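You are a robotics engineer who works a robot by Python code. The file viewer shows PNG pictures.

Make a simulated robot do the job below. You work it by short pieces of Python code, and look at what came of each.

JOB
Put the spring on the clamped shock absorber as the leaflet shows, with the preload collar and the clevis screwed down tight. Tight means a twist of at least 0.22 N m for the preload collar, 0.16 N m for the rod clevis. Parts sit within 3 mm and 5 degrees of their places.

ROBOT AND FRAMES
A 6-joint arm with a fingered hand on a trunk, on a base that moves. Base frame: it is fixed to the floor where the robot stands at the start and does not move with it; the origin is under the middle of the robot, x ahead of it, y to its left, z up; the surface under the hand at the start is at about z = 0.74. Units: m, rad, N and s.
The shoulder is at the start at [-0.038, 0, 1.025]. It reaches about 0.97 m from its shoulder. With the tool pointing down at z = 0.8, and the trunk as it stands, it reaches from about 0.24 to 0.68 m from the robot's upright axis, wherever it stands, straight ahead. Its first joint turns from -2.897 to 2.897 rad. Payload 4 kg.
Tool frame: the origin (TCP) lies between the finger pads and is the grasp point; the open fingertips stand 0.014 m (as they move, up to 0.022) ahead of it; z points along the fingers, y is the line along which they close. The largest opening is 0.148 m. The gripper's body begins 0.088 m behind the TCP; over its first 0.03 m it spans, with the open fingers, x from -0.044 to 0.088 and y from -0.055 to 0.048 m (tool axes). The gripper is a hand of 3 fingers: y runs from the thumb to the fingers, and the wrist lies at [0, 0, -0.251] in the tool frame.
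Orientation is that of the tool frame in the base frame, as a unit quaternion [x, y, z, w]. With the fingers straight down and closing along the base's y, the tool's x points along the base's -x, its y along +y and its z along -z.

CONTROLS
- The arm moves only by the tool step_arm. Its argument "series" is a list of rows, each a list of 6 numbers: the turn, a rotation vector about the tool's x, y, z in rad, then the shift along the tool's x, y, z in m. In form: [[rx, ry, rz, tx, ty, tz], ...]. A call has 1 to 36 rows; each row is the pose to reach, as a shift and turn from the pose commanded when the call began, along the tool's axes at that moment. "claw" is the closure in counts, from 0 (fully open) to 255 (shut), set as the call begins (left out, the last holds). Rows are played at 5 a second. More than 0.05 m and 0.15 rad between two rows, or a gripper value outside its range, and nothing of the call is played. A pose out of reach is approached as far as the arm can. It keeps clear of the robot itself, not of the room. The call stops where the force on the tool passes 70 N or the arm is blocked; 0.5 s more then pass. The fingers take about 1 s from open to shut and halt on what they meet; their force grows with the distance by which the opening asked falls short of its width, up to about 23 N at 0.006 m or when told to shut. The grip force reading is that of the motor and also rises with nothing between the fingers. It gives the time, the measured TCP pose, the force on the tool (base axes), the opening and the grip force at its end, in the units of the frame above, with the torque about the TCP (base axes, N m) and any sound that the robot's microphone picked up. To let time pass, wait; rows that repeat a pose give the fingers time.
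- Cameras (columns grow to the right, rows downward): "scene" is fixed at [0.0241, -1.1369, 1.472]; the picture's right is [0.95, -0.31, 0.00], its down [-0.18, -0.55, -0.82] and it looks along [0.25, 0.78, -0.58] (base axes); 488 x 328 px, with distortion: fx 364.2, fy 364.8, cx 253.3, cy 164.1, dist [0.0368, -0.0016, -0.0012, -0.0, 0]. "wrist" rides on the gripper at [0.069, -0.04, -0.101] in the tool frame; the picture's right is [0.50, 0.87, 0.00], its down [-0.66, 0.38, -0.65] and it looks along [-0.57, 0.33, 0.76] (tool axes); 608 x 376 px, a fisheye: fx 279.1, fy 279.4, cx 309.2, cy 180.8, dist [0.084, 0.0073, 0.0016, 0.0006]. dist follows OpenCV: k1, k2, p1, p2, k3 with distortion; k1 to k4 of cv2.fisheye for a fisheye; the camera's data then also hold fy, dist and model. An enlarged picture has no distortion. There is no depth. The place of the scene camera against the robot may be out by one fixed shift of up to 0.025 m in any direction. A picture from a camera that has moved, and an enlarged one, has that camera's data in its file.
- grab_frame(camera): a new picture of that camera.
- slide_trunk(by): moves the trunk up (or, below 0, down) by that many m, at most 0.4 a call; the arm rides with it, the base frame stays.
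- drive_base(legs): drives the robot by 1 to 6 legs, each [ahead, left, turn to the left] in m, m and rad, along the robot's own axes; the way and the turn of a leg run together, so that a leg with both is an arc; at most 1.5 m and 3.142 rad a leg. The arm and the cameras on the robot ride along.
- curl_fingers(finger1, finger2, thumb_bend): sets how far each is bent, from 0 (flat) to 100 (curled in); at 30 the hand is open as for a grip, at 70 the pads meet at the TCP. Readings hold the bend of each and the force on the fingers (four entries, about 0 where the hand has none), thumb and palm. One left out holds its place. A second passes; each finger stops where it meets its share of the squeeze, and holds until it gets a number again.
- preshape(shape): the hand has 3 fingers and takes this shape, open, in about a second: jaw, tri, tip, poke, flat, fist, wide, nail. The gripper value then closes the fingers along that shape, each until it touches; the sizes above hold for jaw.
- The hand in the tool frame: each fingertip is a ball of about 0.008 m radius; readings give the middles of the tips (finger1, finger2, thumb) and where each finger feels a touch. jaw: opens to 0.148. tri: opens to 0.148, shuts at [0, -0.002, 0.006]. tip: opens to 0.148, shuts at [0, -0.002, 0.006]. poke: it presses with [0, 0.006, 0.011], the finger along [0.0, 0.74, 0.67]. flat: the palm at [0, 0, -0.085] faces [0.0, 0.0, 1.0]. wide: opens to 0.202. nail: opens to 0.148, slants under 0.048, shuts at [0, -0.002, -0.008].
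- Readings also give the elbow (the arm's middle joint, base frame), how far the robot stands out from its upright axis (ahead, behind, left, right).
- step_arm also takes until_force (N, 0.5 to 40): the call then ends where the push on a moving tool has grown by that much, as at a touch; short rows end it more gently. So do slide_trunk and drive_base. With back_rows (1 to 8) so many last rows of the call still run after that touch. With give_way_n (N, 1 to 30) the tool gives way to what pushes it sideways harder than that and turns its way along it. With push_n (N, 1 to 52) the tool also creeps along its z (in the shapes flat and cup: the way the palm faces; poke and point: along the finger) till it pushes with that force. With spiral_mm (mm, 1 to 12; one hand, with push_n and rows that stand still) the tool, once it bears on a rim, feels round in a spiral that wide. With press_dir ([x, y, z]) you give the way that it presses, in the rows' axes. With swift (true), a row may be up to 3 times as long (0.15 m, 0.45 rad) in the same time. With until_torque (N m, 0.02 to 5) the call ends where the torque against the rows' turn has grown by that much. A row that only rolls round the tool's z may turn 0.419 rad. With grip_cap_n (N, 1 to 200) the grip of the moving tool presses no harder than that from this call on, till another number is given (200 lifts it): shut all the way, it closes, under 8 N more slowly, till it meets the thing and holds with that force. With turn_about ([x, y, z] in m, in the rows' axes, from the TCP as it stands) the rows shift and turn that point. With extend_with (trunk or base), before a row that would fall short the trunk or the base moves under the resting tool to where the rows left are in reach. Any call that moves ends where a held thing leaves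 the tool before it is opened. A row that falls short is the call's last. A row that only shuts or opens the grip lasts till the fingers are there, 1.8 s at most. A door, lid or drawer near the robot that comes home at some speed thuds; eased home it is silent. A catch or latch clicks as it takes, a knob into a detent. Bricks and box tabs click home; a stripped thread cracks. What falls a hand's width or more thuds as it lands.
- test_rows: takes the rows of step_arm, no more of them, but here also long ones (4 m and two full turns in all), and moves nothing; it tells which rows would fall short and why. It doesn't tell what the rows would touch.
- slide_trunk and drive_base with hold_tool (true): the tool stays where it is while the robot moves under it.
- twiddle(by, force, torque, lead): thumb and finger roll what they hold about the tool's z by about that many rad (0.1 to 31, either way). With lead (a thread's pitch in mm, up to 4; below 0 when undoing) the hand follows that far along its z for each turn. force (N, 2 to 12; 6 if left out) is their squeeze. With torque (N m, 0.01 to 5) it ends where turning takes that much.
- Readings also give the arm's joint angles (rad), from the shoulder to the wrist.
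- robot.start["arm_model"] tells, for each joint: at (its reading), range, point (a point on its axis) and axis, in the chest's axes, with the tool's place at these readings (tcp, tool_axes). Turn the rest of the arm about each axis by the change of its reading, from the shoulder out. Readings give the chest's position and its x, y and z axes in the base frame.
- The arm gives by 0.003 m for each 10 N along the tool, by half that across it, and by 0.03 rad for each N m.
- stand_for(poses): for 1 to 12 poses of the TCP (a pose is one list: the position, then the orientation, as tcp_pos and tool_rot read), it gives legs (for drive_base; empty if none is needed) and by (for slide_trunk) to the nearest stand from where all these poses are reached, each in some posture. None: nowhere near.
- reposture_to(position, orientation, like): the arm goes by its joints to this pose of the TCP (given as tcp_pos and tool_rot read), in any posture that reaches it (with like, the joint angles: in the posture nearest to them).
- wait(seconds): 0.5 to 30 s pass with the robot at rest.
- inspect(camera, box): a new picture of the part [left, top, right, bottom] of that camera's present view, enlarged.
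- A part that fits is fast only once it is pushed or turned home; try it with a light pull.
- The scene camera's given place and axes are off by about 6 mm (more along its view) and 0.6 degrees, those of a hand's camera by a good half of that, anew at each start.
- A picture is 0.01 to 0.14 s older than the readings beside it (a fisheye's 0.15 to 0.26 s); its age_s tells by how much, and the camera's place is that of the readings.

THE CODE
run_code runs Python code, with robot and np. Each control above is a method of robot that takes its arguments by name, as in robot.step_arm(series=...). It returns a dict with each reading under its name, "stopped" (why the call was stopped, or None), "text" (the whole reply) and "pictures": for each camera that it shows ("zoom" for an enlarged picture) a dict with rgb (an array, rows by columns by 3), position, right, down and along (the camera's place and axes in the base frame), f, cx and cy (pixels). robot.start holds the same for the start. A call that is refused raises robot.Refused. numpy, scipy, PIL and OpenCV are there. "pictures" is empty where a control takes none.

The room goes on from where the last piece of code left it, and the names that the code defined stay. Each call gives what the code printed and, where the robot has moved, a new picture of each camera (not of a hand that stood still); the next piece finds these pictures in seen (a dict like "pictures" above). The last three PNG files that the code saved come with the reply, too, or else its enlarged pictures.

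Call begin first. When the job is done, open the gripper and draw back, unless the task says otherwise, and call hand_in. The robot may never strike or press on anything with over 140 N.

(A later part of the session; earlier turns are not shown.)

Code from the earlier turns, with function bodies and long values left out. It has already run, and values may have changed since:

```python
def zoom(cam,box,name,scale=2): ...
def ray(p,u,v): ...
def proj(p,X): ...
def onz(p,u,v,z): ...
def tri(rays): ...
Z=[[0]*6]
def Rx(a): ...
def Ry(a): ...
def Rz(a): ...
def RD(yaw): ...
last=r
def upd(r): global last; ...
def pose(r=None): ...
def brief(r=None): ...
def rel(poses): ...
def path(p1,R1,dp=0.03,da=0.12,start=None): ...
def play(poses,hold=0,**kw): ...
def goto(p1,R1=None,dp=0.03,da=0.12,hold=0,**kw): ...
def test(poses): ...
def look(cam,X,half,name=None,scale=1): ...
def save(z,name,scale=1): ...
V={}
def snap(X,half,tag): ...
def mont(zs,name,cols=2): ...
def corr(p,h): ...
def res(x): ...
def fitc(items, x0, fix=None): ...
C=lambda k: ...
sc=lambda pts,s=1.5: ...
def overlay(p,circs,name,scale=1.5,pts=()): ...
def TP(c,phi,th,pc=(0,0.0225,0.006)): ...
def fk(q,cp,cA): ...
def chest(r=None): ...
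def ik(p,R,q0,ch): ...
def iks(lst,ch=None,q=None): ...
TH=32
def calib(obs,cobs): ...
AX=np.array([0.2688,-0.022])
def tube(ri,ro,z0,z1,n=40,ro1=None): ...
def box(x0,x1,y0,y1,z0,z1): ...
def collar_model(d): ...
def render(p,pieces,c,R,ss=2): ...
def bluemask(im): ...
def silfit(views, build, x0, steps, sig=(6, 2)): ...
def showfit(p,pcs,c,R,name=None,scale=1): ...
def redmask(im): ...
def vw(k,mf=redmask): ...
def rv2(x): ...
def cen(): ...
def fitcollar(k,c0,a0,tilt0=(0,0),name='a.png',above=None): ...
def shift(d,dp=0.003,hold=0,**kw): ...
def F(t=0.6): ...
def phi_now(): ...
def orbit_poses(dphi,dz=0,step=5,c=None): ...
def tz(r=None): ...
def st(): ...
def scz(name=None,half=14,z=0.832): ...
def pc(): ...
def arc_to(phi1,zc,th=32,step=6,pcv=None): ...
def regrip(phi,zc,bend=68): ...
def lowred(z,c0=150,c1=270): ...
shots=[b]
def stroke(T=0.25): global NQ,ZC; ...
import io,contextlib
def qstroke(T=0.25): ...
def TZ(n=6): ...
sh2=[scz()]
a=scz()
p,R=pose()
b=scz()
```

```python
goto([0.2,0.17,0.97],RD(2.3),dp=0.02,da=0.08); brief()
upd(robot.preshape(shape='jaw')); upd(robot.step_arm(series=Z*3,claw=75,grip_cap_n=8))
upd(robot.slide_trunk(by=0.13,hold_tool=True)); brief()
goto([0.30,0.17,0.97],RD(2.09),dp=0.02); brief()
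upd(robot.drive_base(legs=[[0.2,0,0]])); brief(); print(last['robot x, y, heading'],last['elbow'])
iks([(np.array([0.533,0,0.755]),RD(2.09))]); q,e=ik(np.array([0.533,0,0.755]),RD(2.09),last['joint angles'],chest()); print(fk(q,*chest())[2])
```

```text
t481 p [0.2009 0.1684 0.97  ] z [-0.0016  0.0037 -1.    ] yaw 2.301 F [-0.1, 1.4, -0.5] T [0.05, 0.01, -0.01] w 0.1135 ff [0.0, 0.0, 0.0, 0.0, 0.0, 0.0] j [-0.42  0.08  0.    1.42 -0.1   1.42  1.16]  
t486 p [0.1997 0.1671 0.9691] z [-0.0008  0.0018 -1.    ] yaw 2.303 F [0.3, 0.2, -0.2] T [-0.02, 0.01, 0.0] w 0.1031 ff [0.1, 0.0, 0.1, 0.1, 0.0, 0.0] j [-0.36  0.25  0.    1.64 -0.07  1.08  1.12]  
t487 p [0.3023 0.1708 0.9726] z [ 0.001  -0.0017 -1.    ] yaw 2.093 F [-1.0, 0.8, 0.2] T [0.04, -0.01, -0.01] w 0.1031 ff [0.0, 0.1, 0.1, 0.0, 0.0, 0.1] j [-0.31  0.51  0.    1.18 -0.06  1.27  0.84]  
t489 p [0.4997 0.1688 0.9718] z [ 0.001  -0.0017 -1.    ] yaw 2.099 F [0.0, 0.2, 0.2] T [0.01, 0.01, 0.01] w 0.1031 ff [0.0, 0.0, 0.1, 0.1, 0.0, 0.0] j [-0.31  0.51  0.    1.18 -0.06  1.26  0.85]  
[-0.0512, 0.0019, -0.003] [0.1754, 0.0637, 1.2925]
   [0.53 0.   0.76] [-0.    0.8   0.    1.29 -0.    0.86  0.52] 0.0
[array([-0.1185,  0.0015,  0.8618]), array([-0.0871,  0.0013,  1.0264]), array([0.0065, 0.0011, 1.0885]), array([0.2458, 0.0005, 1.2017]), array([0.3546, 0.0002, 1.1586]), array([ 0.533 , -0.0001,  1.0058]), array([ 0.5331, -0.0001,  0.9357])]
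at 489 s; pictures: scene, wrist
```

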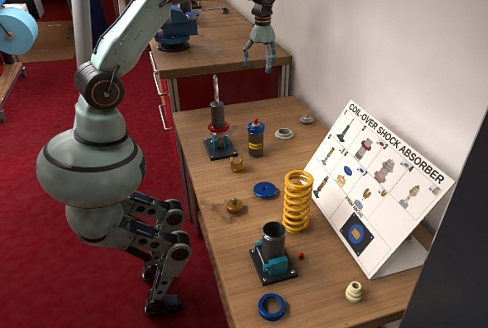

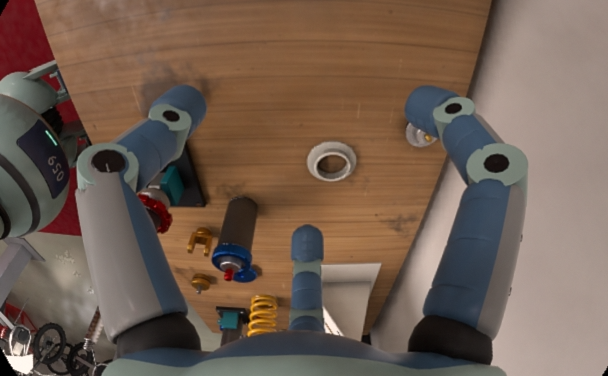

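```python
goto([0.533,0.03,0.90],RD(2.09),dp=0.025); snap([0.533,0,0.75],55,'e3')
goto([0.533,0.0,0.81],RD(2.09),dp=0.02,claw=90); brief(); print(last['fingertips'])
snap([0.533,0,0.75],85,'e4'); mont([V['e3'],V['e4']],'a.png')
```

```text
t493 p [ 0.5347 -0.0003  0.8101] z [ 0.0017  0.001  -1.    ] yaw 2.090 F [0.6, 0.0, 0.1] T [-0.02, 0.0, 0.02] w 0.0965 ff [0.1, 0.0, 0.0, 0.0, 0.0, 0.0] j [-0.    0.71  0.    1.29 -0.    0.96  0.52]  
[[0.048, 0.0282, 0.0056], [-0.048, 0.0273, 0.006], [-0.0003, -0.0558, 0.0064]]
at 494 s; pictures: scene, wrist, a.png
```

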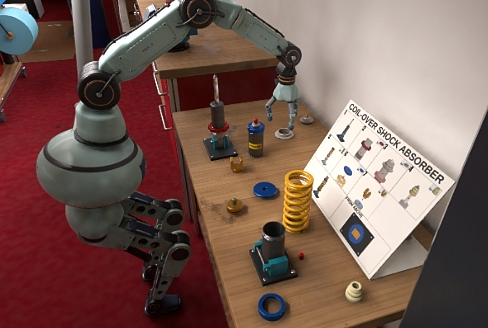

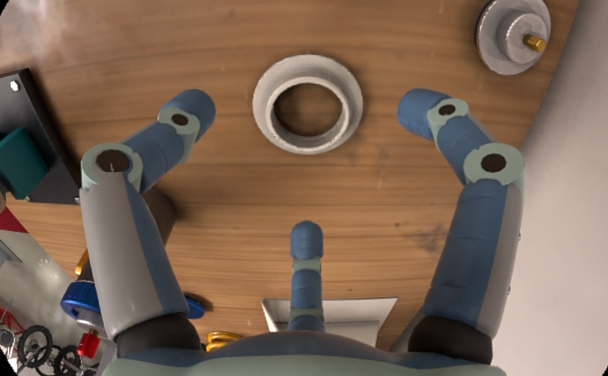

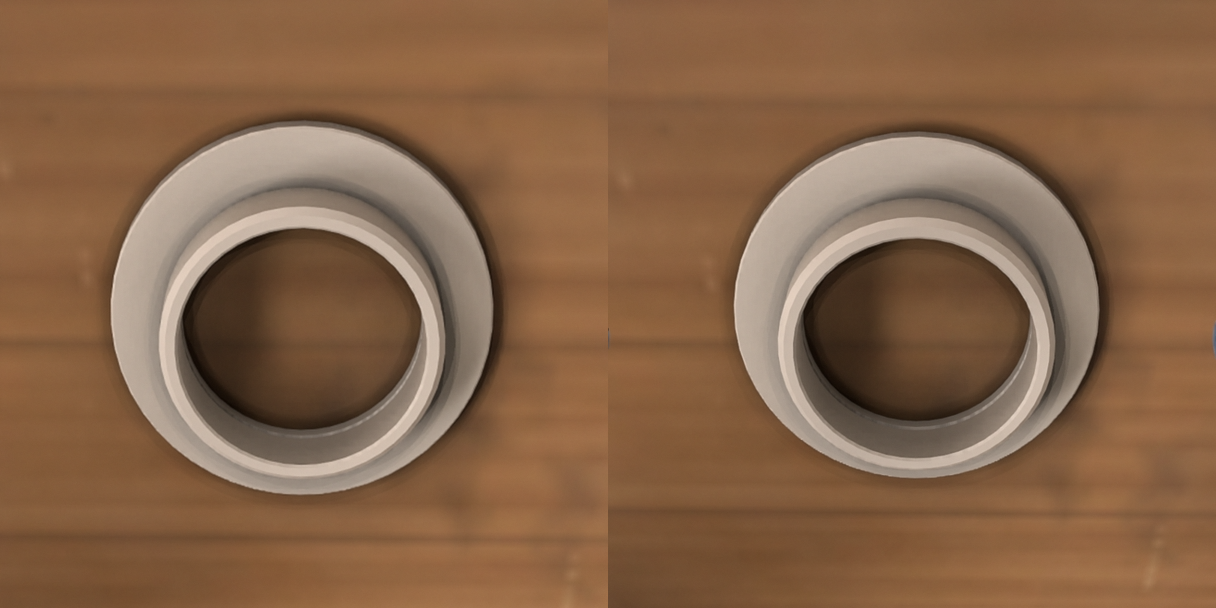

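```python
def greymask(im):
    im=im.astype(float); return ((im[...,2]>0.62*im[...,0])&(im[...,2]<1.05*im[...,0])&(im[...,0]>45)).astype(np.float32)
def seat_model(d):
    ri,rb,rf,hf,H=d; return tube(ri,rf,0,hf)+tube(ri,rb,0,H)
vs=[vw(k,greymask) for k in ('e3','e4')]
for v in vs:
    x,e=silfit([v],lambda x:(seat_model([x[2],0.0265,x[3],0.0025,x[4]]),np.r_[x[:2],0.74],np.eye(3)),[0.533,0,0.023,0.037,0.013],[2e-4]*5); print(x,e)
ec=x[:2]
print(fitc([(C('e4'),[(308,137),(128,305),(490,305),(308,477),(175,200),(440,198)])],[*ec,0.743,0.037],{0:ec[0],1:ec[1]}))
print(fitc([(C('e4'),[(308,217),(171,345),(446,345),(308,469)])],[*ec,0.753,0.026],{0:ec[0],1:ec[1]}))
print(fitc([(C('e4'),[(308,237),(185,345),(431,345),(308,458)])],[*ec,0.753,0.026],{0:ec[0],1:ec[1]}))
print(onz(C('e4'),308,198,0.743)[:2]-ec,onz(C('e4'),308,131,0.74)[:2]-ec)
showfit(vs[1][0],seat_model([x[2],0.0265,x[3],0.0025,x[4]]),np.r_[x[:2],0.74],np.eye(3),'a.png')
z=look('scene',[*ec,0.76],14,'b.png',2)
```

```text
[ 0.5341 -0.002   0.0235  0.0374  0.0146] 7.408994197845459
[ 0.5347 -0.0022  0.0237  0.0376  0.0146] 7.744126796722412
(array([ 0.5347, -0.0022,  0.7432,  0.0369]), array([ 0.6, -0. ,  0.4, -0. , -0.6, -0.4]))
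(array([ 0.5347, -0.0022,  0.7539,  0.0271]), array([ 0.1, -0.2,  0. ,  0.1]))
(array([ 0.5347, -0.0022,  0.7545,  0.024 ]), array([-0.2,  0.2,  0.1, -0.1]))
[-0.0001  0.0268] [-0.0002  0.0376]
at 494 s; pictures: a.png, b.png
```

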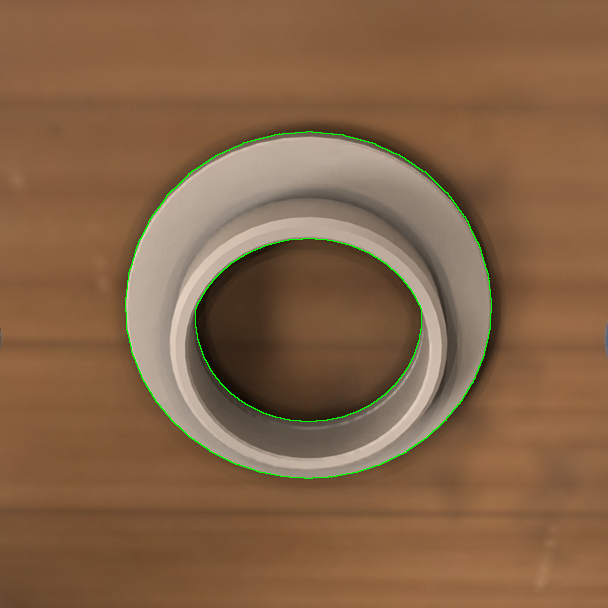

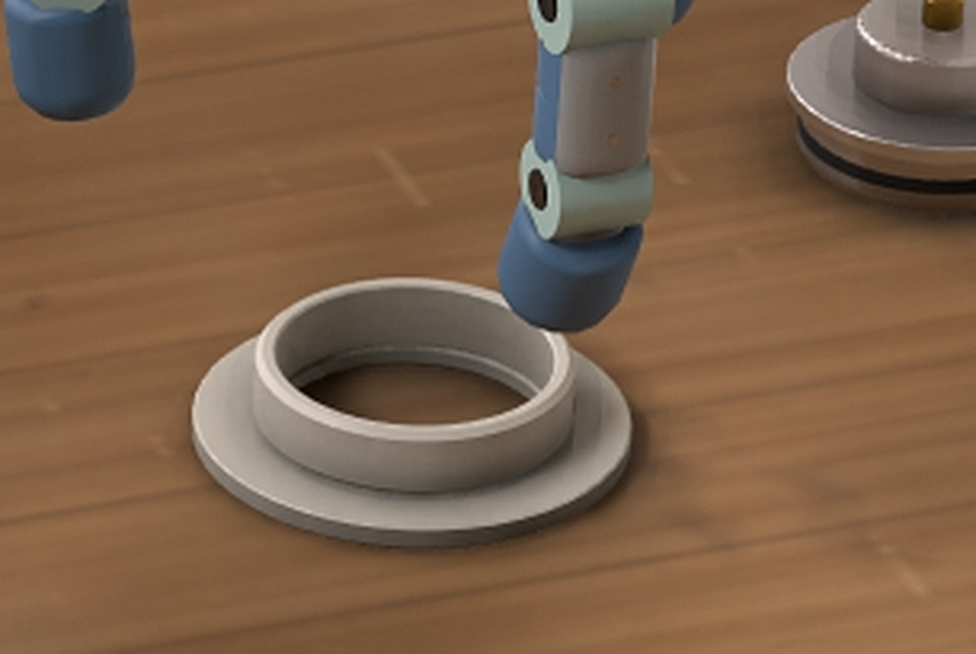

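```python
SD=[0.0236,0.027,0.0375,0.0038,0.0148]; SM=seat_model(SD)
def fine(p,R,tol=0.0008,n=3,g=0.7,**kw):
    for i in range(n):
        e=np.array(p)-pose()[0]
        if np.linalg.norm(e)<tol: break
        goto(pose()[0]+g*e,R,hold=1,**kw)
goto([*ec,0.775],RD(2.09),dp=0.01,claw=128,hold=2)
snap([*ec,0.75],100,'e5')
x,e=silfit([vw('e5',greymask)],lambda x:(SM,np.r_[x[:2],0.74],np.eye(3)),ec,[2e-4]*2); print(x,e)
assert np.linalg.norm(x-ec)<0.003 and e<200
ec=x
goto([*ec,0.7598],RD(2.09),dp=0.003,until_force=2,hold=1); fine([*ec,0.7598],RD(2.09)); brief()
upd(robot.step_arm(series=Z*6,claw=255,grip_cap_n=8)); brief(); print(last['fingertips'],last['grasp_force'])
shift([0,0,0.025],0.006); brief()
z=look('scene',[*ec,0.775],16,'b.png',2)
```

```text
[ 0.5354 -0.0006] 1634.163818359375
Traceback (most recent call last):
  File "code50", line 11, in <module>
    assert np.linalg.norm(x-ec)<0.003 and e<200
           ^^^^^^^^^^^^^^^^^^^^^^^^^^^^^^^^^^^^
AssertionError
at 496 s; pictures: scene, wrist, 512_zoom.png
```

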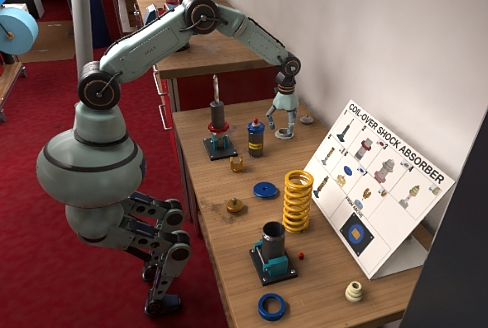

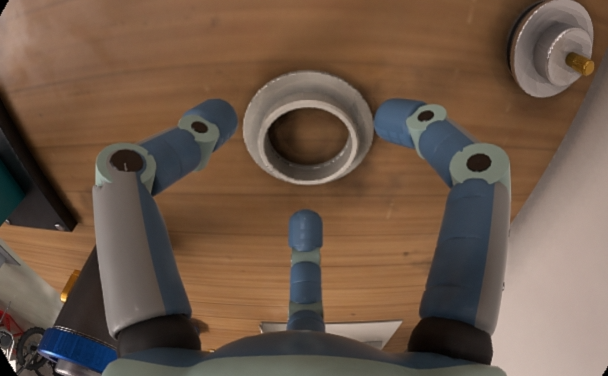

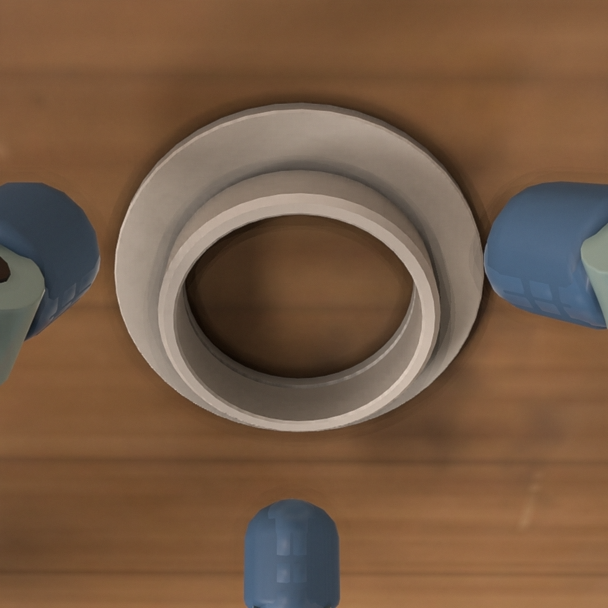

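```python
ec=(ec+x)/2
goto([*ec,0.7598],RD(2.09),dp=0.003,until_force=2,hold=1); fine([*ec,0.7598],RD(2.09)); brief()
upd(robot.step_arm(series=Z*6,claw=255,grip_cap_n=8)); brief(); print(last['fingertips'],last['grasp_force'])
shift([0,0,0.025],0.006); brief()
z=look('scene',[*ec,0.775],16,'b.png',2)
```

```text
t497 p [ 0.5346 -0.0019  0.76  ] z [ 0.0017  0.001  -1.    ] yaw 2.090 F [0.7, 0.2, 0.5] T [0.0, 0.02, 0.02] w 0.0733 ff [0.0, 0.0, 0.0, 0.0, 0.0, 0.0] j [-0.    0.79  0.    1.3  -0.    0.87  0.52]  
t499 p [ 0.5346 -0.0019  0.7602] z [ 0.0017  0.001  -1.    ] yaw 2.090 F [0.15, 0.09, 0.12] T [-0.01, -0.01, 0.01] w 0.0476 ff [7.0, 6.6, 0.0, 0.0, 7.0, 0.0] j [-0.    0.79  0.    1.3  -0.    0.87  0.52]  
   > touch: [[0.0248, 0.0145, 0.0062], [-0.0228, 0.0137, 0.0054], [0.0006, -0.0257, 0.0064]]
[[0.0298, 0.0171, 0.0059], [-0.0272, 0.0164, 0.0056], [0.0001, -0.0314, 0.0057]] 8.0
t501 p [ 0.535  -0.0037  0.7851] z [ 0.0017  0.001  -1.    ] yaw 2.090 F [0.6, -0.1, -1.5] T [0.01, 0.01, 0.01] w 0.0476 ff [7.0, 6.6, 0.1, 0.1, 7.0, 0.0] j [-0.    0.74  0.    1.3  -0.    0.91  0.52]  
   > touch: [[0.0252, 0.0141, 0.0059], [-0.0224, 0.0147, 0.0062], [0.0003, -0.027, 0.0057]]
at 501 s; pictures: scene, wrist, b.png
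```

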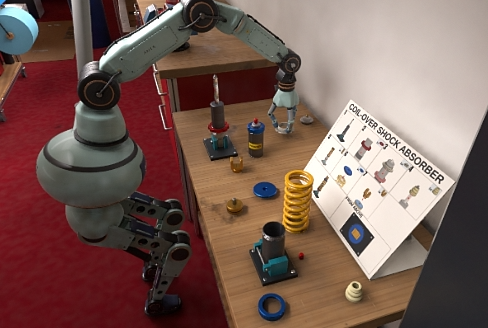

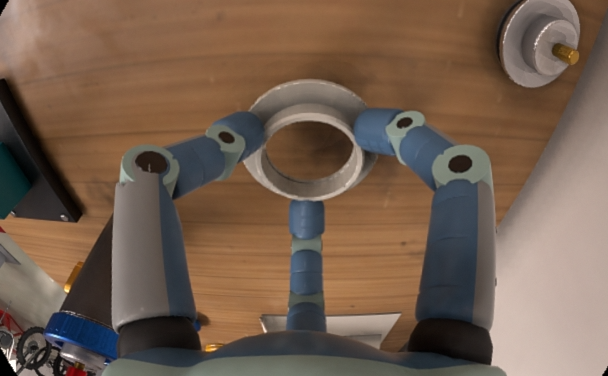

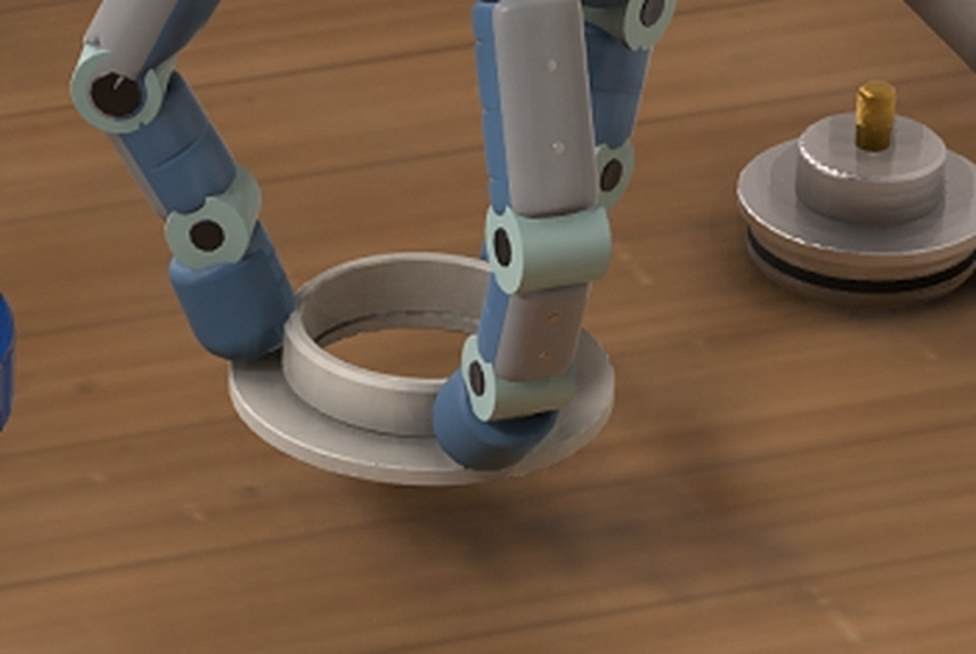

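```python
goto([0.52,0.02,0.92],RD(2.09),dp=0.02)
goto([0.48,0.16,0.92],RD(2.5),dp=0.025); brief()
upd(robot.drive_base(legs=[[-0.2,0,0]])); print(last['robot x, y, heading'])
upd(robot.slide_trunk(by=-0.13,hold_tool=True)); brief()
goto([0.187,0.145,0.80],RD(2.5),dp=0.02)
goto([0.187,0.145,0.77],RD(2.5),dp=0.01)
r=goto([0.187,0.145,0.755],RD(2.5),dp=0.0015,until_force=2); brief()
assert r['stopped']
upd(robot.step_arm(series=Z*5,claw=120)); 
shift([0,0,0.07],0.012); brief()
snap([0.187,0.145,0.75],75,'e6')
def nearmask(p,c,r=0.05,z0=-0.005,z1=0.02): return render(p,tube(0,r,z0,z1),np.array(c),np.eye(3))>0
v=vw('e6',greymask); v=(v[0],v[1],v[2]|~nearmask(v[0],[0.187,0.145,0.74],0.046))
x,e=silfit([v],lambda x:(SM,np.r_[x[:2],0.74],np.eye(3)),[0.187,0.145],[2e-4]*2); print(x,e); ec=x
showfit(v[0],SM,np.r_[ec,0.74],np.eye(3),'a.png')
```

```text
t504 p [0.4811 0.1618 0.9213] z [-0.0044  0.0006 -1.    ] yaw 2.499 F [0.2, 0.0, -0.2] T [-0.05, 0.02, -0.02] w 0.0476 ff [7.0, 6.7, 0.0, 0.0, 7.0, 0.0] j [-0.3   0.49  0.    1.37 -0.06  1.1   1.25]  
   > touch: [[0.0252, 0.0145, 0.0057], [-0.0212, 0.0142, 0.006], [0.0005, -0.0257, 0.0057]]
[-0.2476, 0.0024, -0.006]
t509 p [0.2779 0.1615 0.9228] z [-0.0013  0.0038 -1.    ] yaw 2.501 F [0.1, -0.6, 0.5] T [-0.04, 0.01, 0.05] w 0.0476 ff [7.1, 6.7, 0.0, 0.0, 7.0, 0.1] j [-0.34  0.3   0.    1.2  -0.08  1.41  1.26]  
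   > touch: [[0.025, 0.0145, 0.0063], [-0.0219, 0.0137, 0.006], [-0.0005, -0.0257, 0.0066]]
t515 p [0.1886 0.145  0.7589] z [ 0.0038  0.0013 -1.    ] yaw 2.503 F [-0.5, -0.5, 1.7] T [0.03, -0.02, 0.01] w 0.0479 ff [8.2, 7.1, 0.1, 0.0, 7.4, 0.1] j [-0.34  0.22  0.    1.85 -0.11  0.85  1.33] STOP: stopped in row 9: the force on the tool changed by as much as was asked; the commanded pose now lies on the row's line, as far along as the tool got
   > touch: [[0.0245, 0.0132, 0.0064], [-0.0221, 0.0138, 0.0052], [0.0001, -0.0259, 0.0054]]
   > stopped in row 9: the force on the tool changed by as much as was asked; the commanded pose now lies on the row's line, as far along as the tool got
t518 p [0.1862 0.1456 0.829 ] z [ 0.0019  0.0006 -1.    ] yaw 2.501 F [0.2, -0.3, 0.1] T [0.02, 0.0, -0.03] w 0.078 ff [0.0, 0.0, 0.1, 0.0, 0.0, 0.0] j [-0.36  0.12  0.    1.78 -0.1   1.02  1.32]  
[0.1897 0.1428] 343.1195068359375
at 519 s; pictures: scene, wrist, a.png
```

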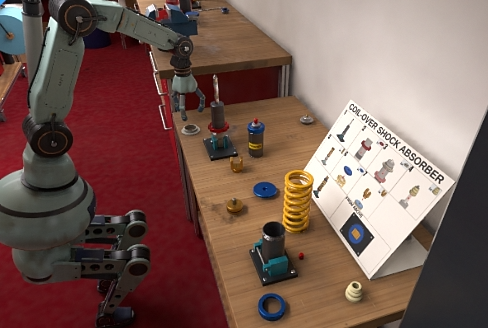

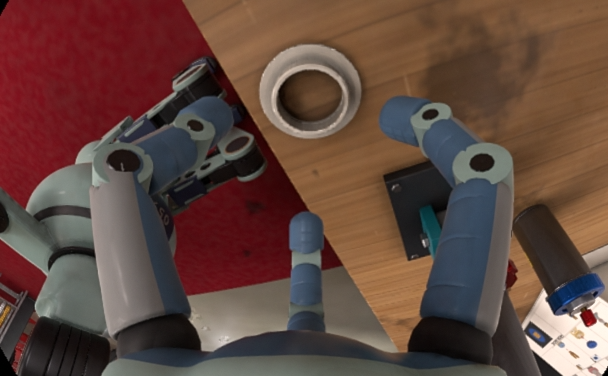

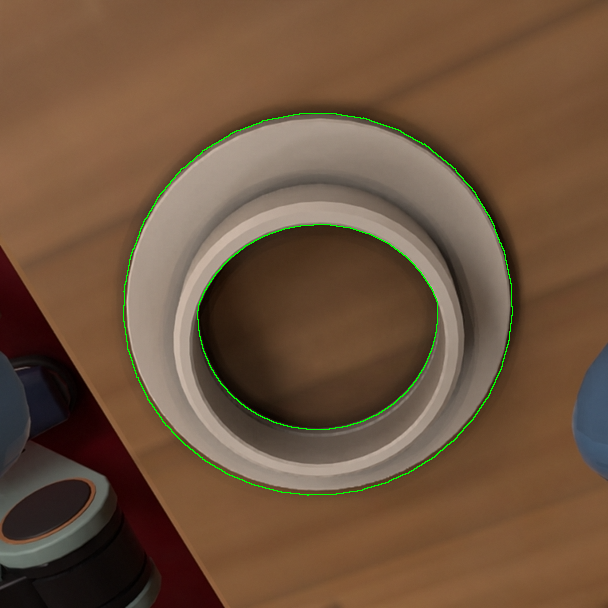

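```python
upd(robot.curl_fingers(finger1=49,finger2=49,thumb_bend=20)); upd(robot.wait(seconds=1.5)); print(last['fingertips'])
PS=np.array([0,0.0188,0.006]); PH=140
goto(*TP([*ec,0.87],PH,TH,PS),dp=0.02,da=0.08)
goto(*TP([*ec,0.775],PH,TH,PS),dp=0.015,hold=1); fine(*TP([*ec,0.775],PH,TH,PS)); brief()
goto(*TP([*ec,0.7528],PH,TH,PS),dp=0.003,until_force=2,hold=1,grip_cap_n=12); fine(*TP([*ec,0.7528],PH,TH,PS)); brief()
p,R=pose(); tips=[p+R@np.array(t) for t in last['fingertips']]; print(tips,p+R@PS)
snap([*ec,0.75],100,'e7')
v=vw('e7',greymask); v=(v[0],v[1],v[2]|~nearmask(v[0],[*ec,0.74],0.044))
x,e=silfit([v],lambda x:(SM,np.r_[x[:2],0.74],np.eye(3)),ec,[2e-4]*2); print(x,e)
showfit(v[0],SM,np.r_[x,0.74],np.eye(3),'a.png',1.5)
z=look('scene',[*ec,0.765],16,'b.png',2)
```

```text
[[0.0414, 0.0224, 0.0051], [-0.0402, 0.0228, 0.0048], [0.0002, -0.0756, 0.0056]]
t528 p [0.1746 0.155  0.7695] z [ 0.4082 -0.3376 -0.8482] yaw 2.267 F [0.2, -0.7, 0.4] T [-0.03, 0.0, 0.0] w 0.1138 ff [0.1, 0.0, 0.0, 0.0, 0.0, 0.1] j [-0.66  0.17  0.    2.09 -1.02  0.84  2.1 ]  
t531 p [0.1739 0.1548 0.7478] z [ 0.4094 -0.3388 -0.8471] yaw 2.264 F [-0.4, 0.4, -0.8] T [-0.02, 0.04, -0.02] w 0.1138 ff [0.1, 0.0, 0.0, 0.0, 0.1, 0.1] j [-0.66  0.21  0.    2.11 -1.07  0.8   2.16]  
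[array([0.217 , 0.1728, 0.7554]), array([0.165 , 0.1099, 0.7558]), array([0.1086, 0.2088, 0.6968])] [0.1886 0.1426 0.7527]
[0.1892 0.1449] 497.9924011230469
at 532 s; pictures: scene, wrist, a.png, b.png
```

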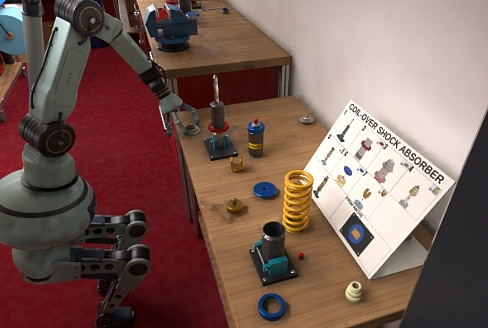

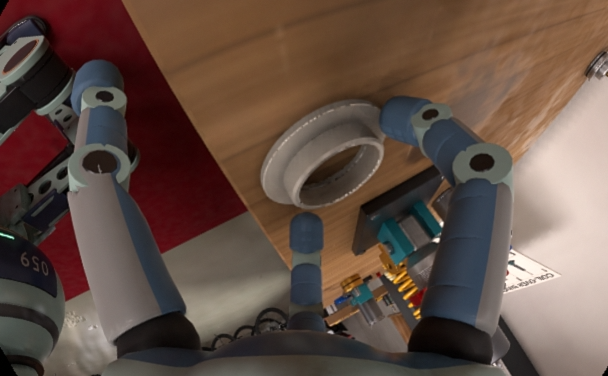

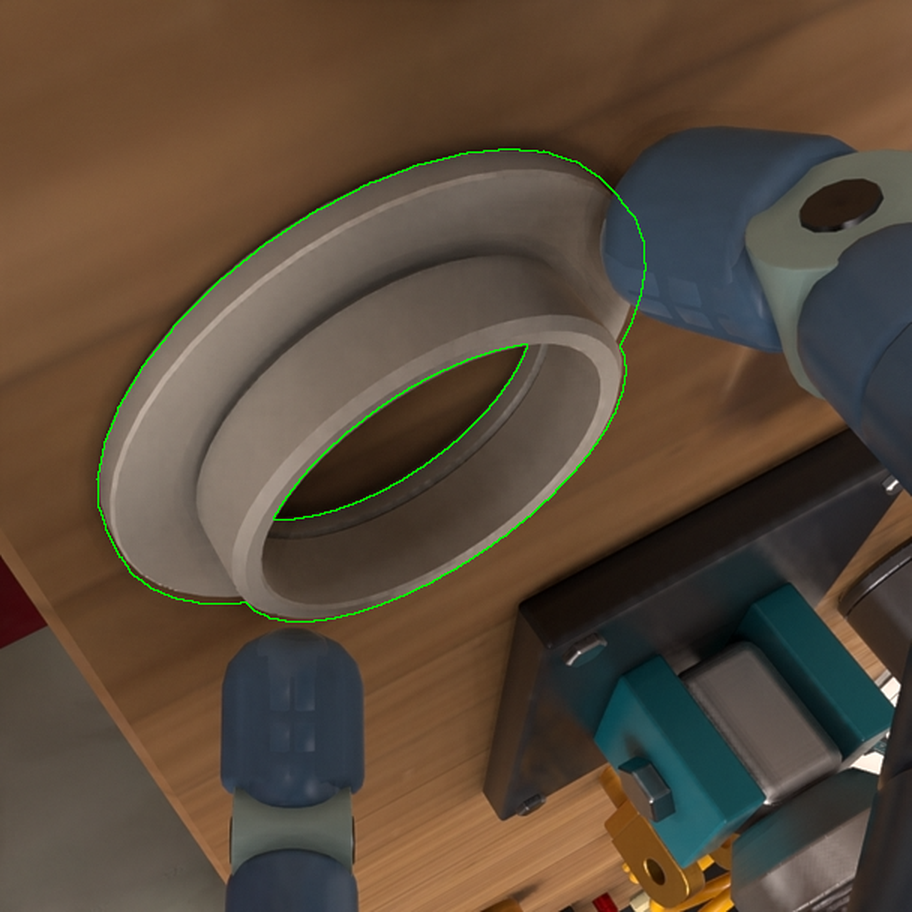

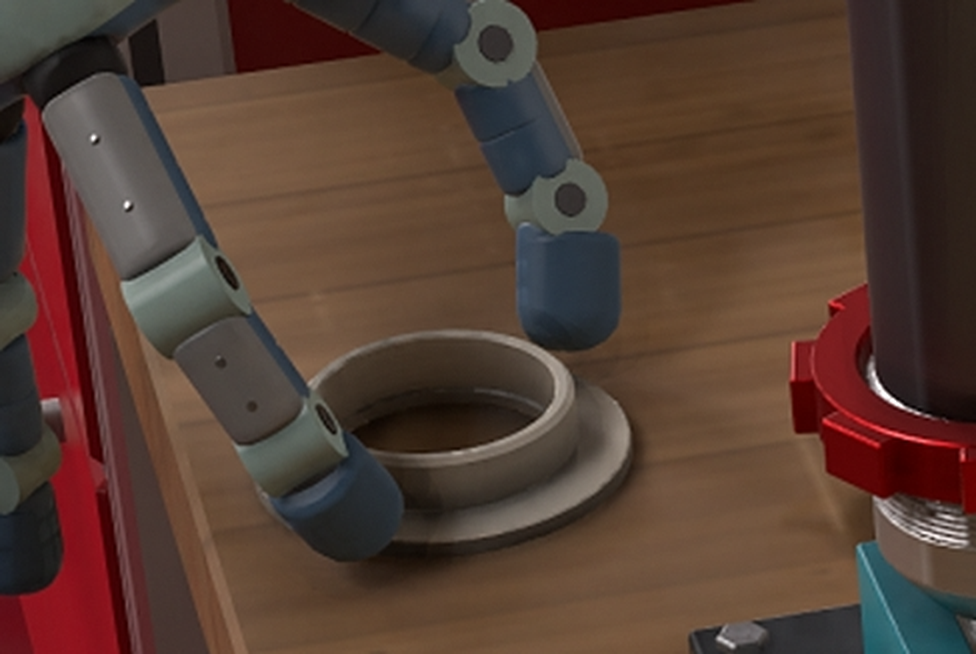

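```python
shift([0.0003,0.0015,0],hold=1)
upd(robot.curl_fingers(finger1=68,finger2=68)); upd(robot.wait(seconds=0.5)); brief(); print(last['fingertips'],last['bend'])
shift([0,0,0.012],0.003,hold=1); brief(); print(last['fingertips'])
def fitseat(k,c0,t0=(0,0),name='a.png',extra=None):
    v=vw(k,greymask); ig=v[2]|~nearmask(v[0],c0,0.044)
    if extra is not None: ig|=extra
    x,e=silfit([(v[0],v[1],ig)],lambda x:(SM,x[:3],rv2(x[3:5])),[*c0,*t0],[2e-4]*3+[.01]*2,sig=(8,4,2))
    showfit(v[0],SM,x[:3],rv2(x[3:5]),name,1.5); p,R=V[k]['tcp']; n=R.T@rv2(x[3:5])[:,2]
    print('seat',x[:3],np.degrees(x[3:]),round(e),'in tool',R.T@(x[:3]-p),n,np.degrees(np.arctan2(n[1],-n[2])))
    return x,R.T@(x[:3]-p),n
snap([*ec,0.76],100,'e8')
x,hc,hn=fitseat('e8',[ec[0],ec[1]+0.002,0.75])
z=look('scene',[*ec,0.765],16,'b.png',2)
```

```text
t534 p [0.1734 0.1557 0.7506] z [ 0.4051 -0.3369 -0.85  ] yaw 2.263 F [-0.68, 0.74, 4.12] T [-0.09, -0.06, -0.02] w 0.109 ff [2.8, 3.3, 0.0, 0.0, 0.0, 0.0] j [-0.66  0.21  0.    2.1  -1.06  0.81  2.15]  
   > touch: [[0.034, 0.0187, 0.0182], [-0.0335, 0.0179, 0.0181], -]
[[0.0334, 0.0201, 0.0106], [-0.0342, 0.0195, 0.011], [-0.0003, -0.0989, -0.0018]] [52.0, 52.0, 29.0]
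t536 p [0.1736 0.155  0.7608] z [ 0.4051 -0.3369 -0.85  ] yaw 2.263 F [-1.3, -0.5, -0.4] T [-0.03, 0.01, 0.0] w 0.1078 ff [1.9, 2.0, 0.1, 0.0, 0.1, 0.1] j [-0.66  0.19  0.    2.1  -1.03  0.82  2.12]  
   > touch: [[0.029, 0.0172, 0.0121], [-0.0296, 0.0166, 0.0128], -]
[[0.0338, 0.0185, 0.0107], [-0.0329, 0.0176, 0.011], [-0.0003, -0.0989, -0.0018]]
seat [0.1878 0.1428 0.7487] [1.3458 1.4237] 1015 in tool [-0.0005  0.0096  0.0201] [-0.0032  0.5555 -0.8315] 33.748574261145976
at 536 s; pictures: scene, wrist, a.png, b.png
```

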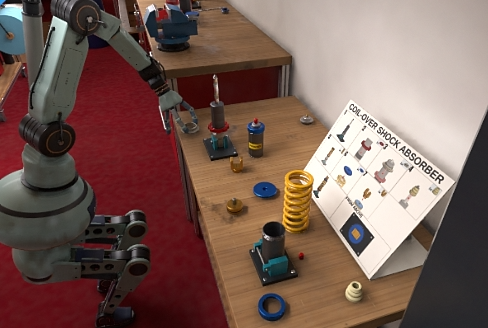

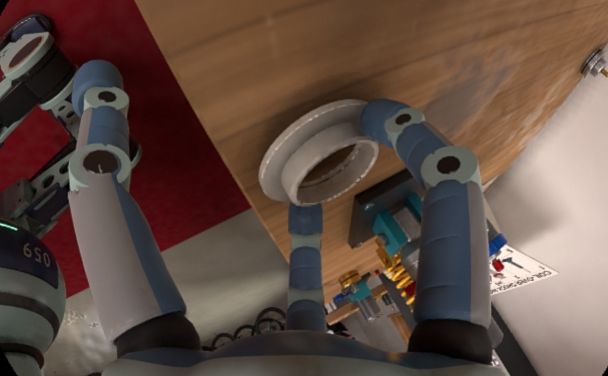

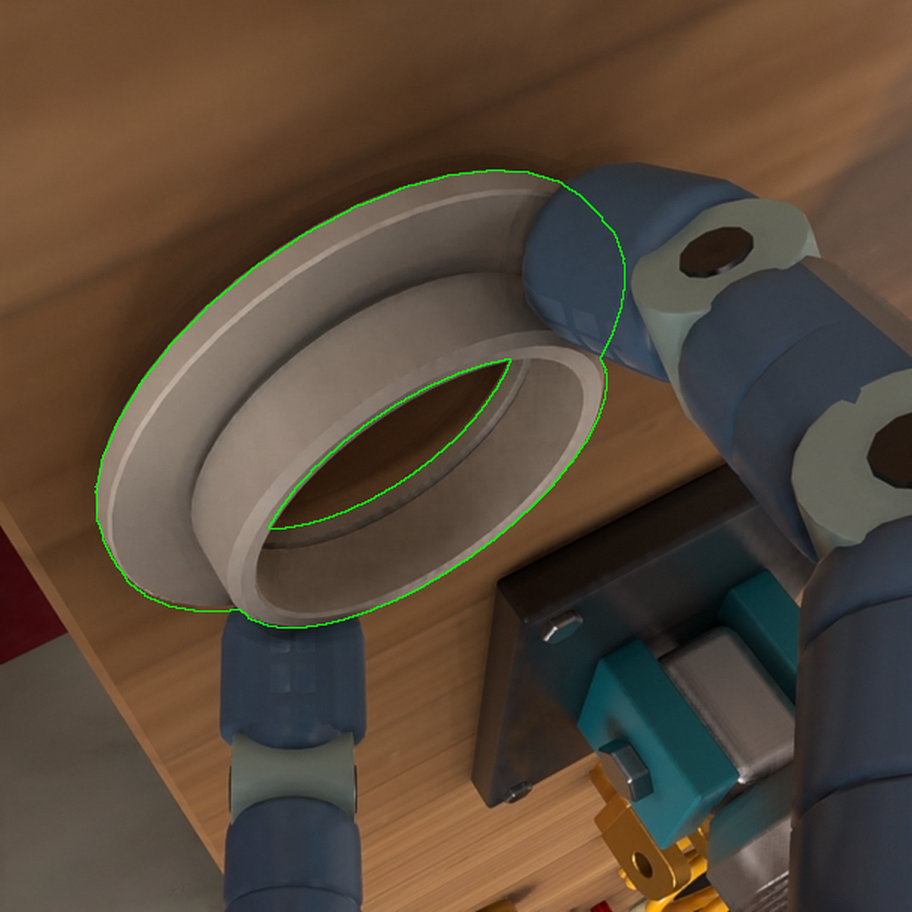

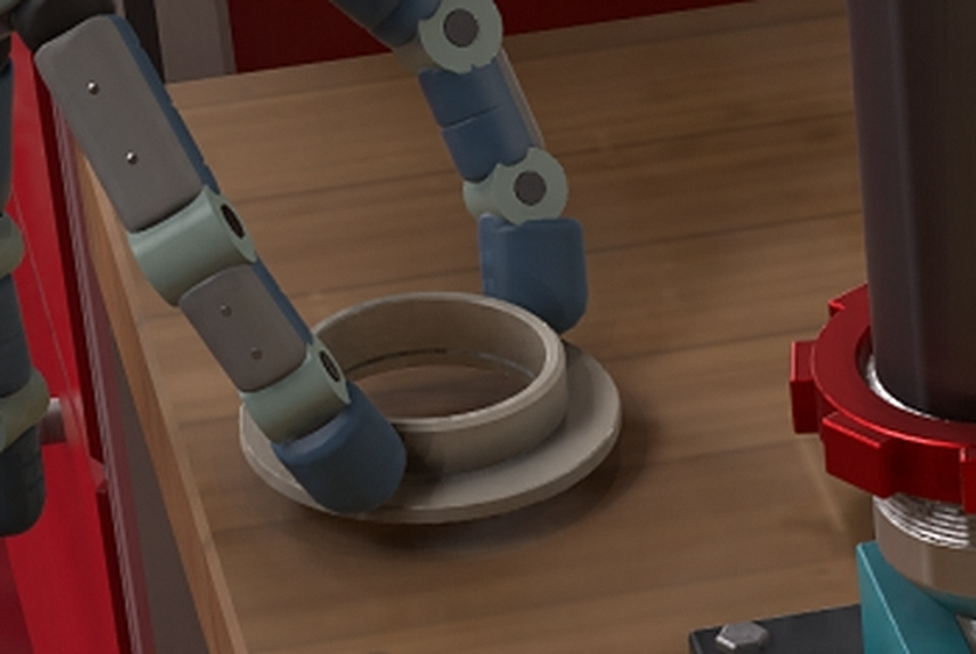

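```python
upd(robot.step_arm(series=Z*2,grip_cap_n=15))
upd(robot.curl_fingers(finger1=68,finger2=68)); upd(robot.wait(seconds=2)); brief(); print(last['fingertips'],last['bend'])
snap([*ec,0.76],100,'e8')
x,hc,hn=fitseat('e8',x[:3],x[3:])
z=look('scene',[*ec,0.765],16,'b.png',2)
```

```text
t539 p [0.1737 0.155  0.7607] z [ 0.4051 -0.3369 -0.85  ] yaw 2.263 F [-0.09, -0.06, -0.42] T [0.04, 0.0, 0.02] w 0.1057 ff [5.3, 5.2, 0.0, 0.0, 0.1, 0.0] j [-0.66  0.19  0.    2.1  -1.03  0.82  2.12]  
   > touch: [[0.0297, 0.0147, 0.0133], [-0.0307, 0.0139, 0.0126], -]
[[0.0327, 0.0165, 0.0114], [-0.0329, 0.0157, 0.0109], [-0.0005, -0.1005, -0.0018]] [53.0, 54.0, 25.0]
seat [0.1849 0.1458 0.7473] [5.479  5.7796] 734 in tool [0.     0.0053 0.019 ] [-0.0102  0.6393 -0.7689] 39.740128201625126
at 540 s; pictures: scene, wrist, a.png, b.png
```

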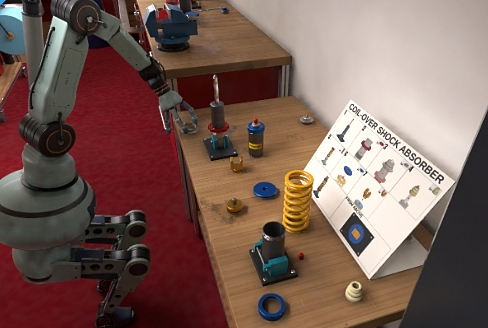

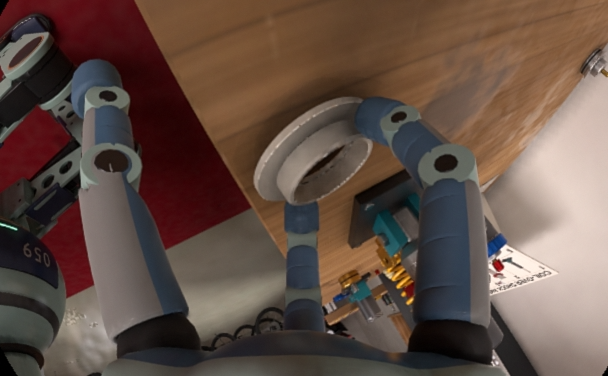

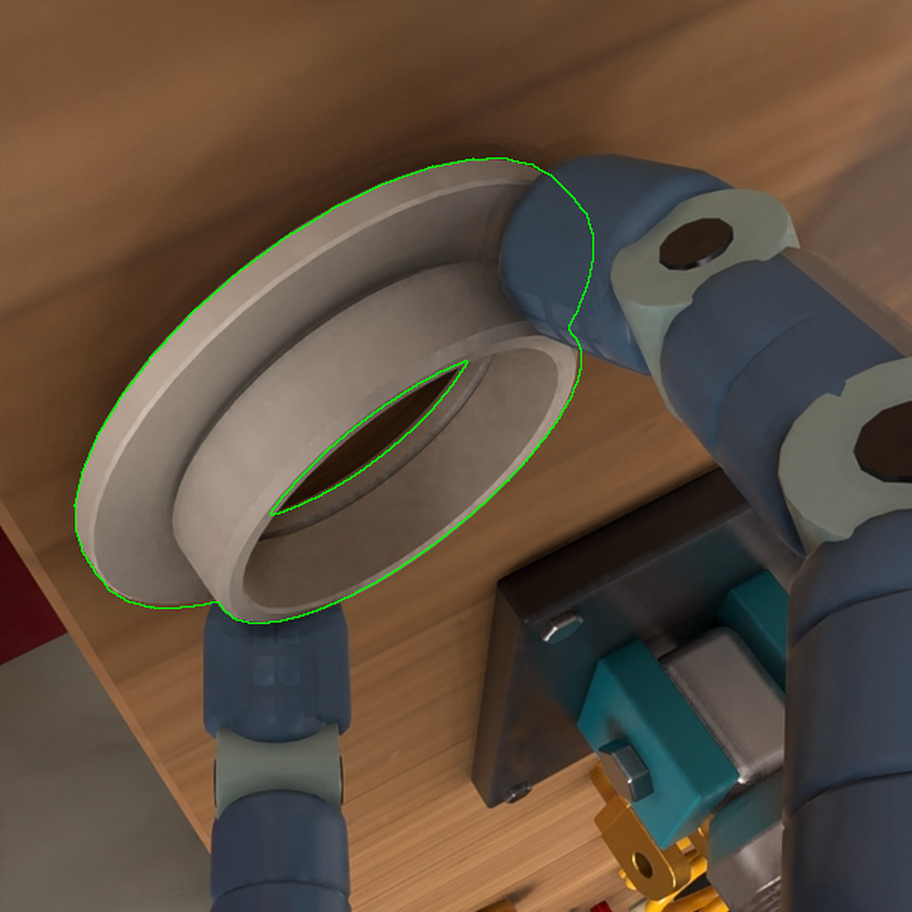

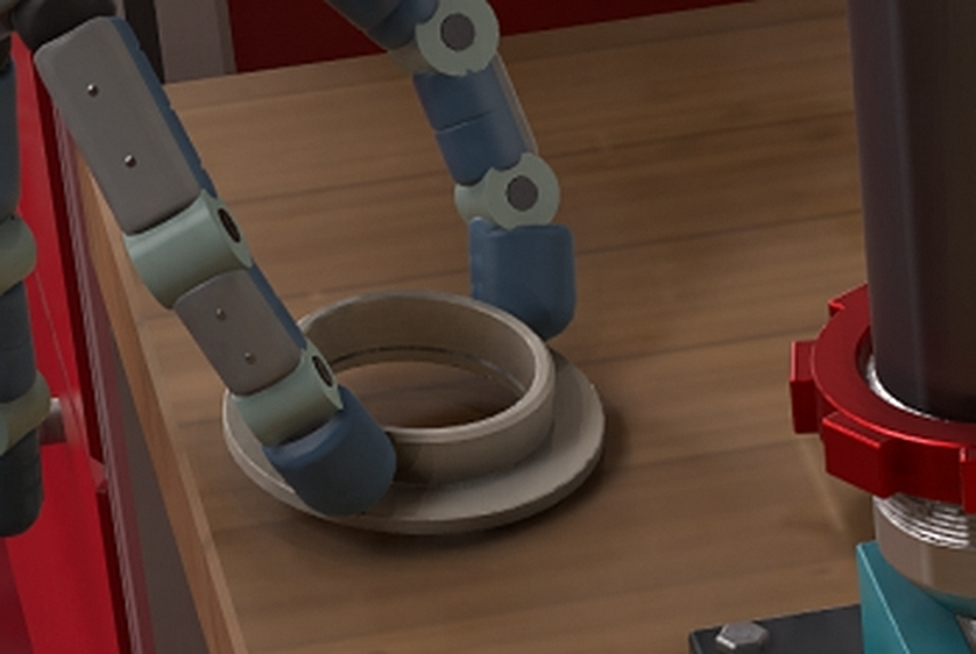

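```python
HS=hc.copy(); TS=39.7; PH=137
shift([0,0,0.06],0.012)
ps=path(*TP([0.185,0.146,1.05],PH,TS,HS),dp=0.018)
ps+=path(*TP([*AX,1.045],PH,TS,HS),dp=0.015,start=ps[-1])
print(test(ps[::3]+[ps[-1],TP([*AX,0.95],PH,TS,HS),TP([*AX,0.837],PH,TS,HS)]))
play(ps,hold=1); brief(); print(last['fingertips'])
p,R=pose(); print(p+R@HS)
snap([*AX,1.045],110,'e9')
x,hc,hn=fitseat('e9',p+R@HS)
z=look('scene',[*AX,1.04],25,'b.png',2)
```

```text
every row is in reach
fingertips at the last pose, as now bent (base frame): [[0.294, 0.0, 0.849], [0.249, -0.047, 0.848], [0.2, 0.042, 0.785]]
t547 p [ 0.2588 -0.0123  1.0543] z [ 0.4698 -0.4338 -0.7688] yaw 2.320 F [0.1, 0.2, -0.5] T [0.0, 0.01, 0.02] w 0.1057 ff [5.2, 5.1, 0.0, 0.0, 0.1, 0.0] j [-0.31 -0.13  0.    1.62 -0.73  1.13  1.25]  
   > touch: [[0.0302, 0.0145, 0.0133], [-0.0286, 0.0136, 0.0128], -]
[[0.0327, 0.0165, 0.0114], [-0.0318, 0.0143, 0.0102], [0.0, -0.1005, -0.003]]
[ 0.2707 -0.0233  1.0431]
seat [ 0.268  -0.0052  1.0506] [2.0495 5.1261] 3156 in tool [ 0.0114 -0.0006  0.0044] [ 0.0393  0.7073 -0.7058] 45.05823481310613
at 548 s; pictures: scene, wrist, a.png, b.png
```

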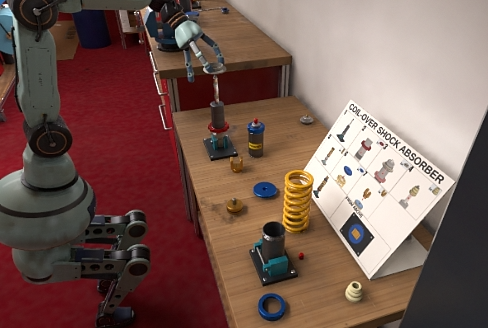

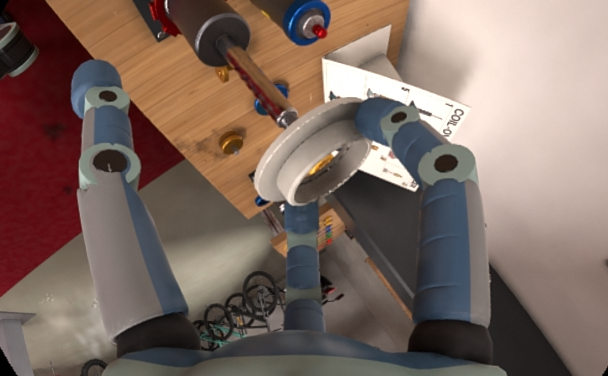

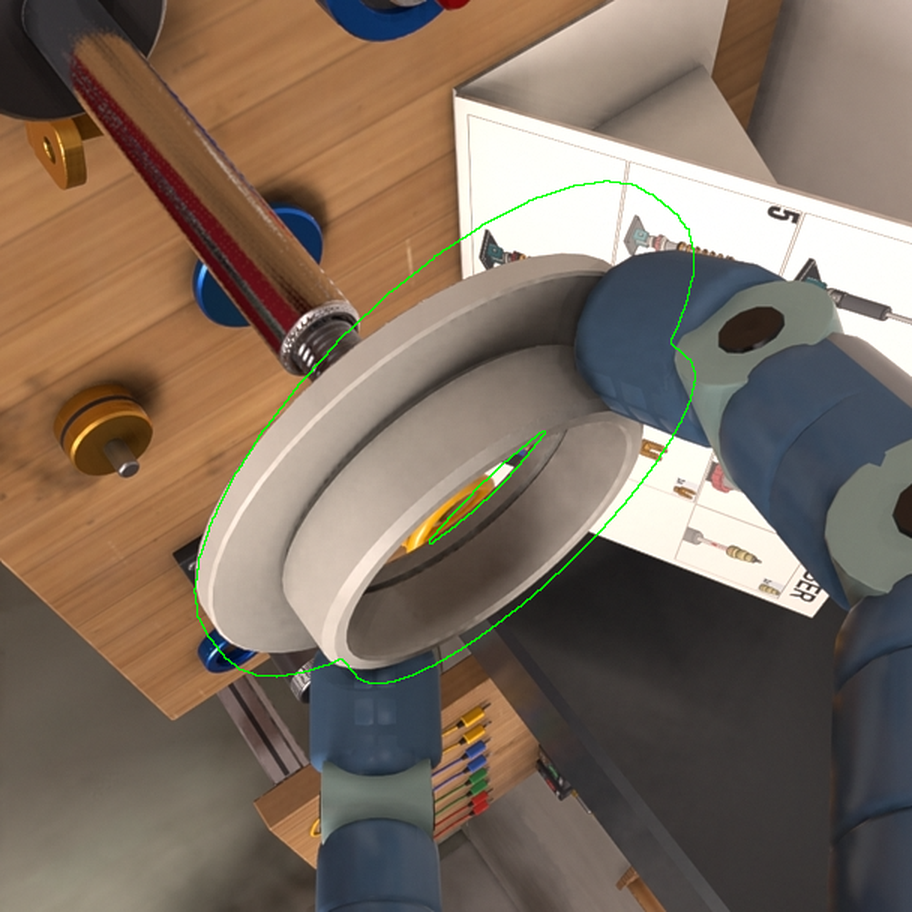

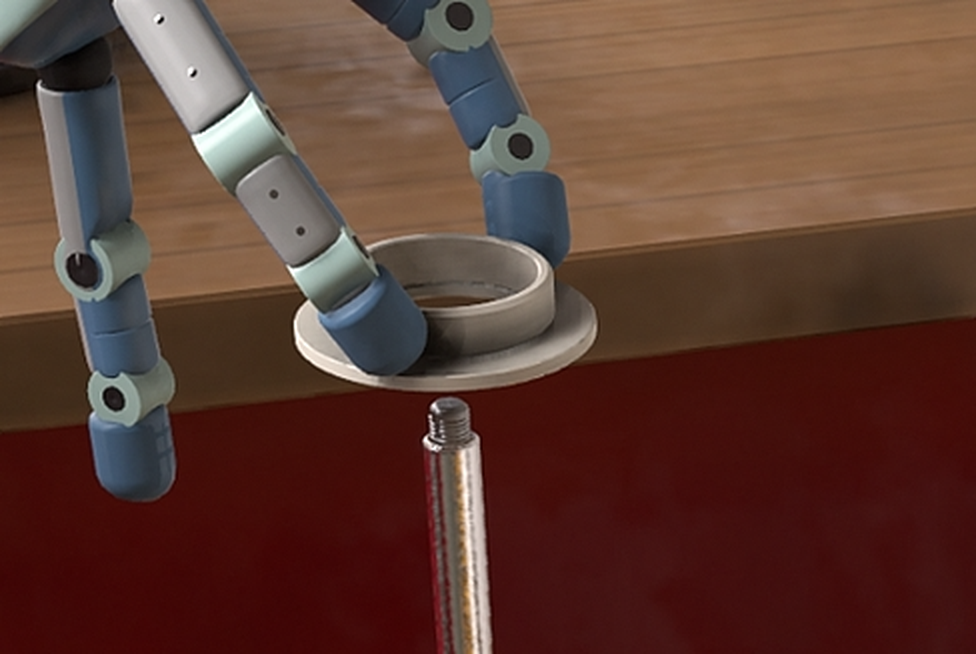

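```python
def cs(): p,R=pose(); return p+R@HS
goto(*TP([*AX,0.932],PH,TS,HS),dp=0.005,until_force=3,hold=1); print(cs())
fine(*TP([*AX,0.930],PH,TS,HS)); brief(); print(cs())
snap([*AX,0.93],110,'e10')
p,R=V['e10']['tcp']
im=showfit(C('e10'),SM,p+R@HS,np.eye(3))
q=dict(C('e10')); q['rgb']=im['rgb']; overlay(q,[(*AX,0.922,0.0222),(*AX,0.837,0.0335)],'a.png')
z=look('scene',[*AX,0.93],18,'b.png',2)
```

```text
[ 0.2666 -0.0212  0.9332]
t554 p [ 0.257  -0.011   0.9413] z [ 0.473  -0.4333 -0.7672] yaw 2.315 F [0.4, -0.3, -0.7] T [-0.02, 0.01, 0.01] w 0.1057 ff [5.3, 5.2, 0.0, 0.0, 0.0, 0.1] j [-0.29 -0.08  0.    1.89 -0.87  0.89  1.5 ]  
   > touch: [[0.0295, 0.0151, 0.0127], [-0.0293, 0.0139, 0.0127], -]
[ 0.269  -0.022   0.9301]
at 555 s; pictures: scene, wrist, a.png, b.png
```

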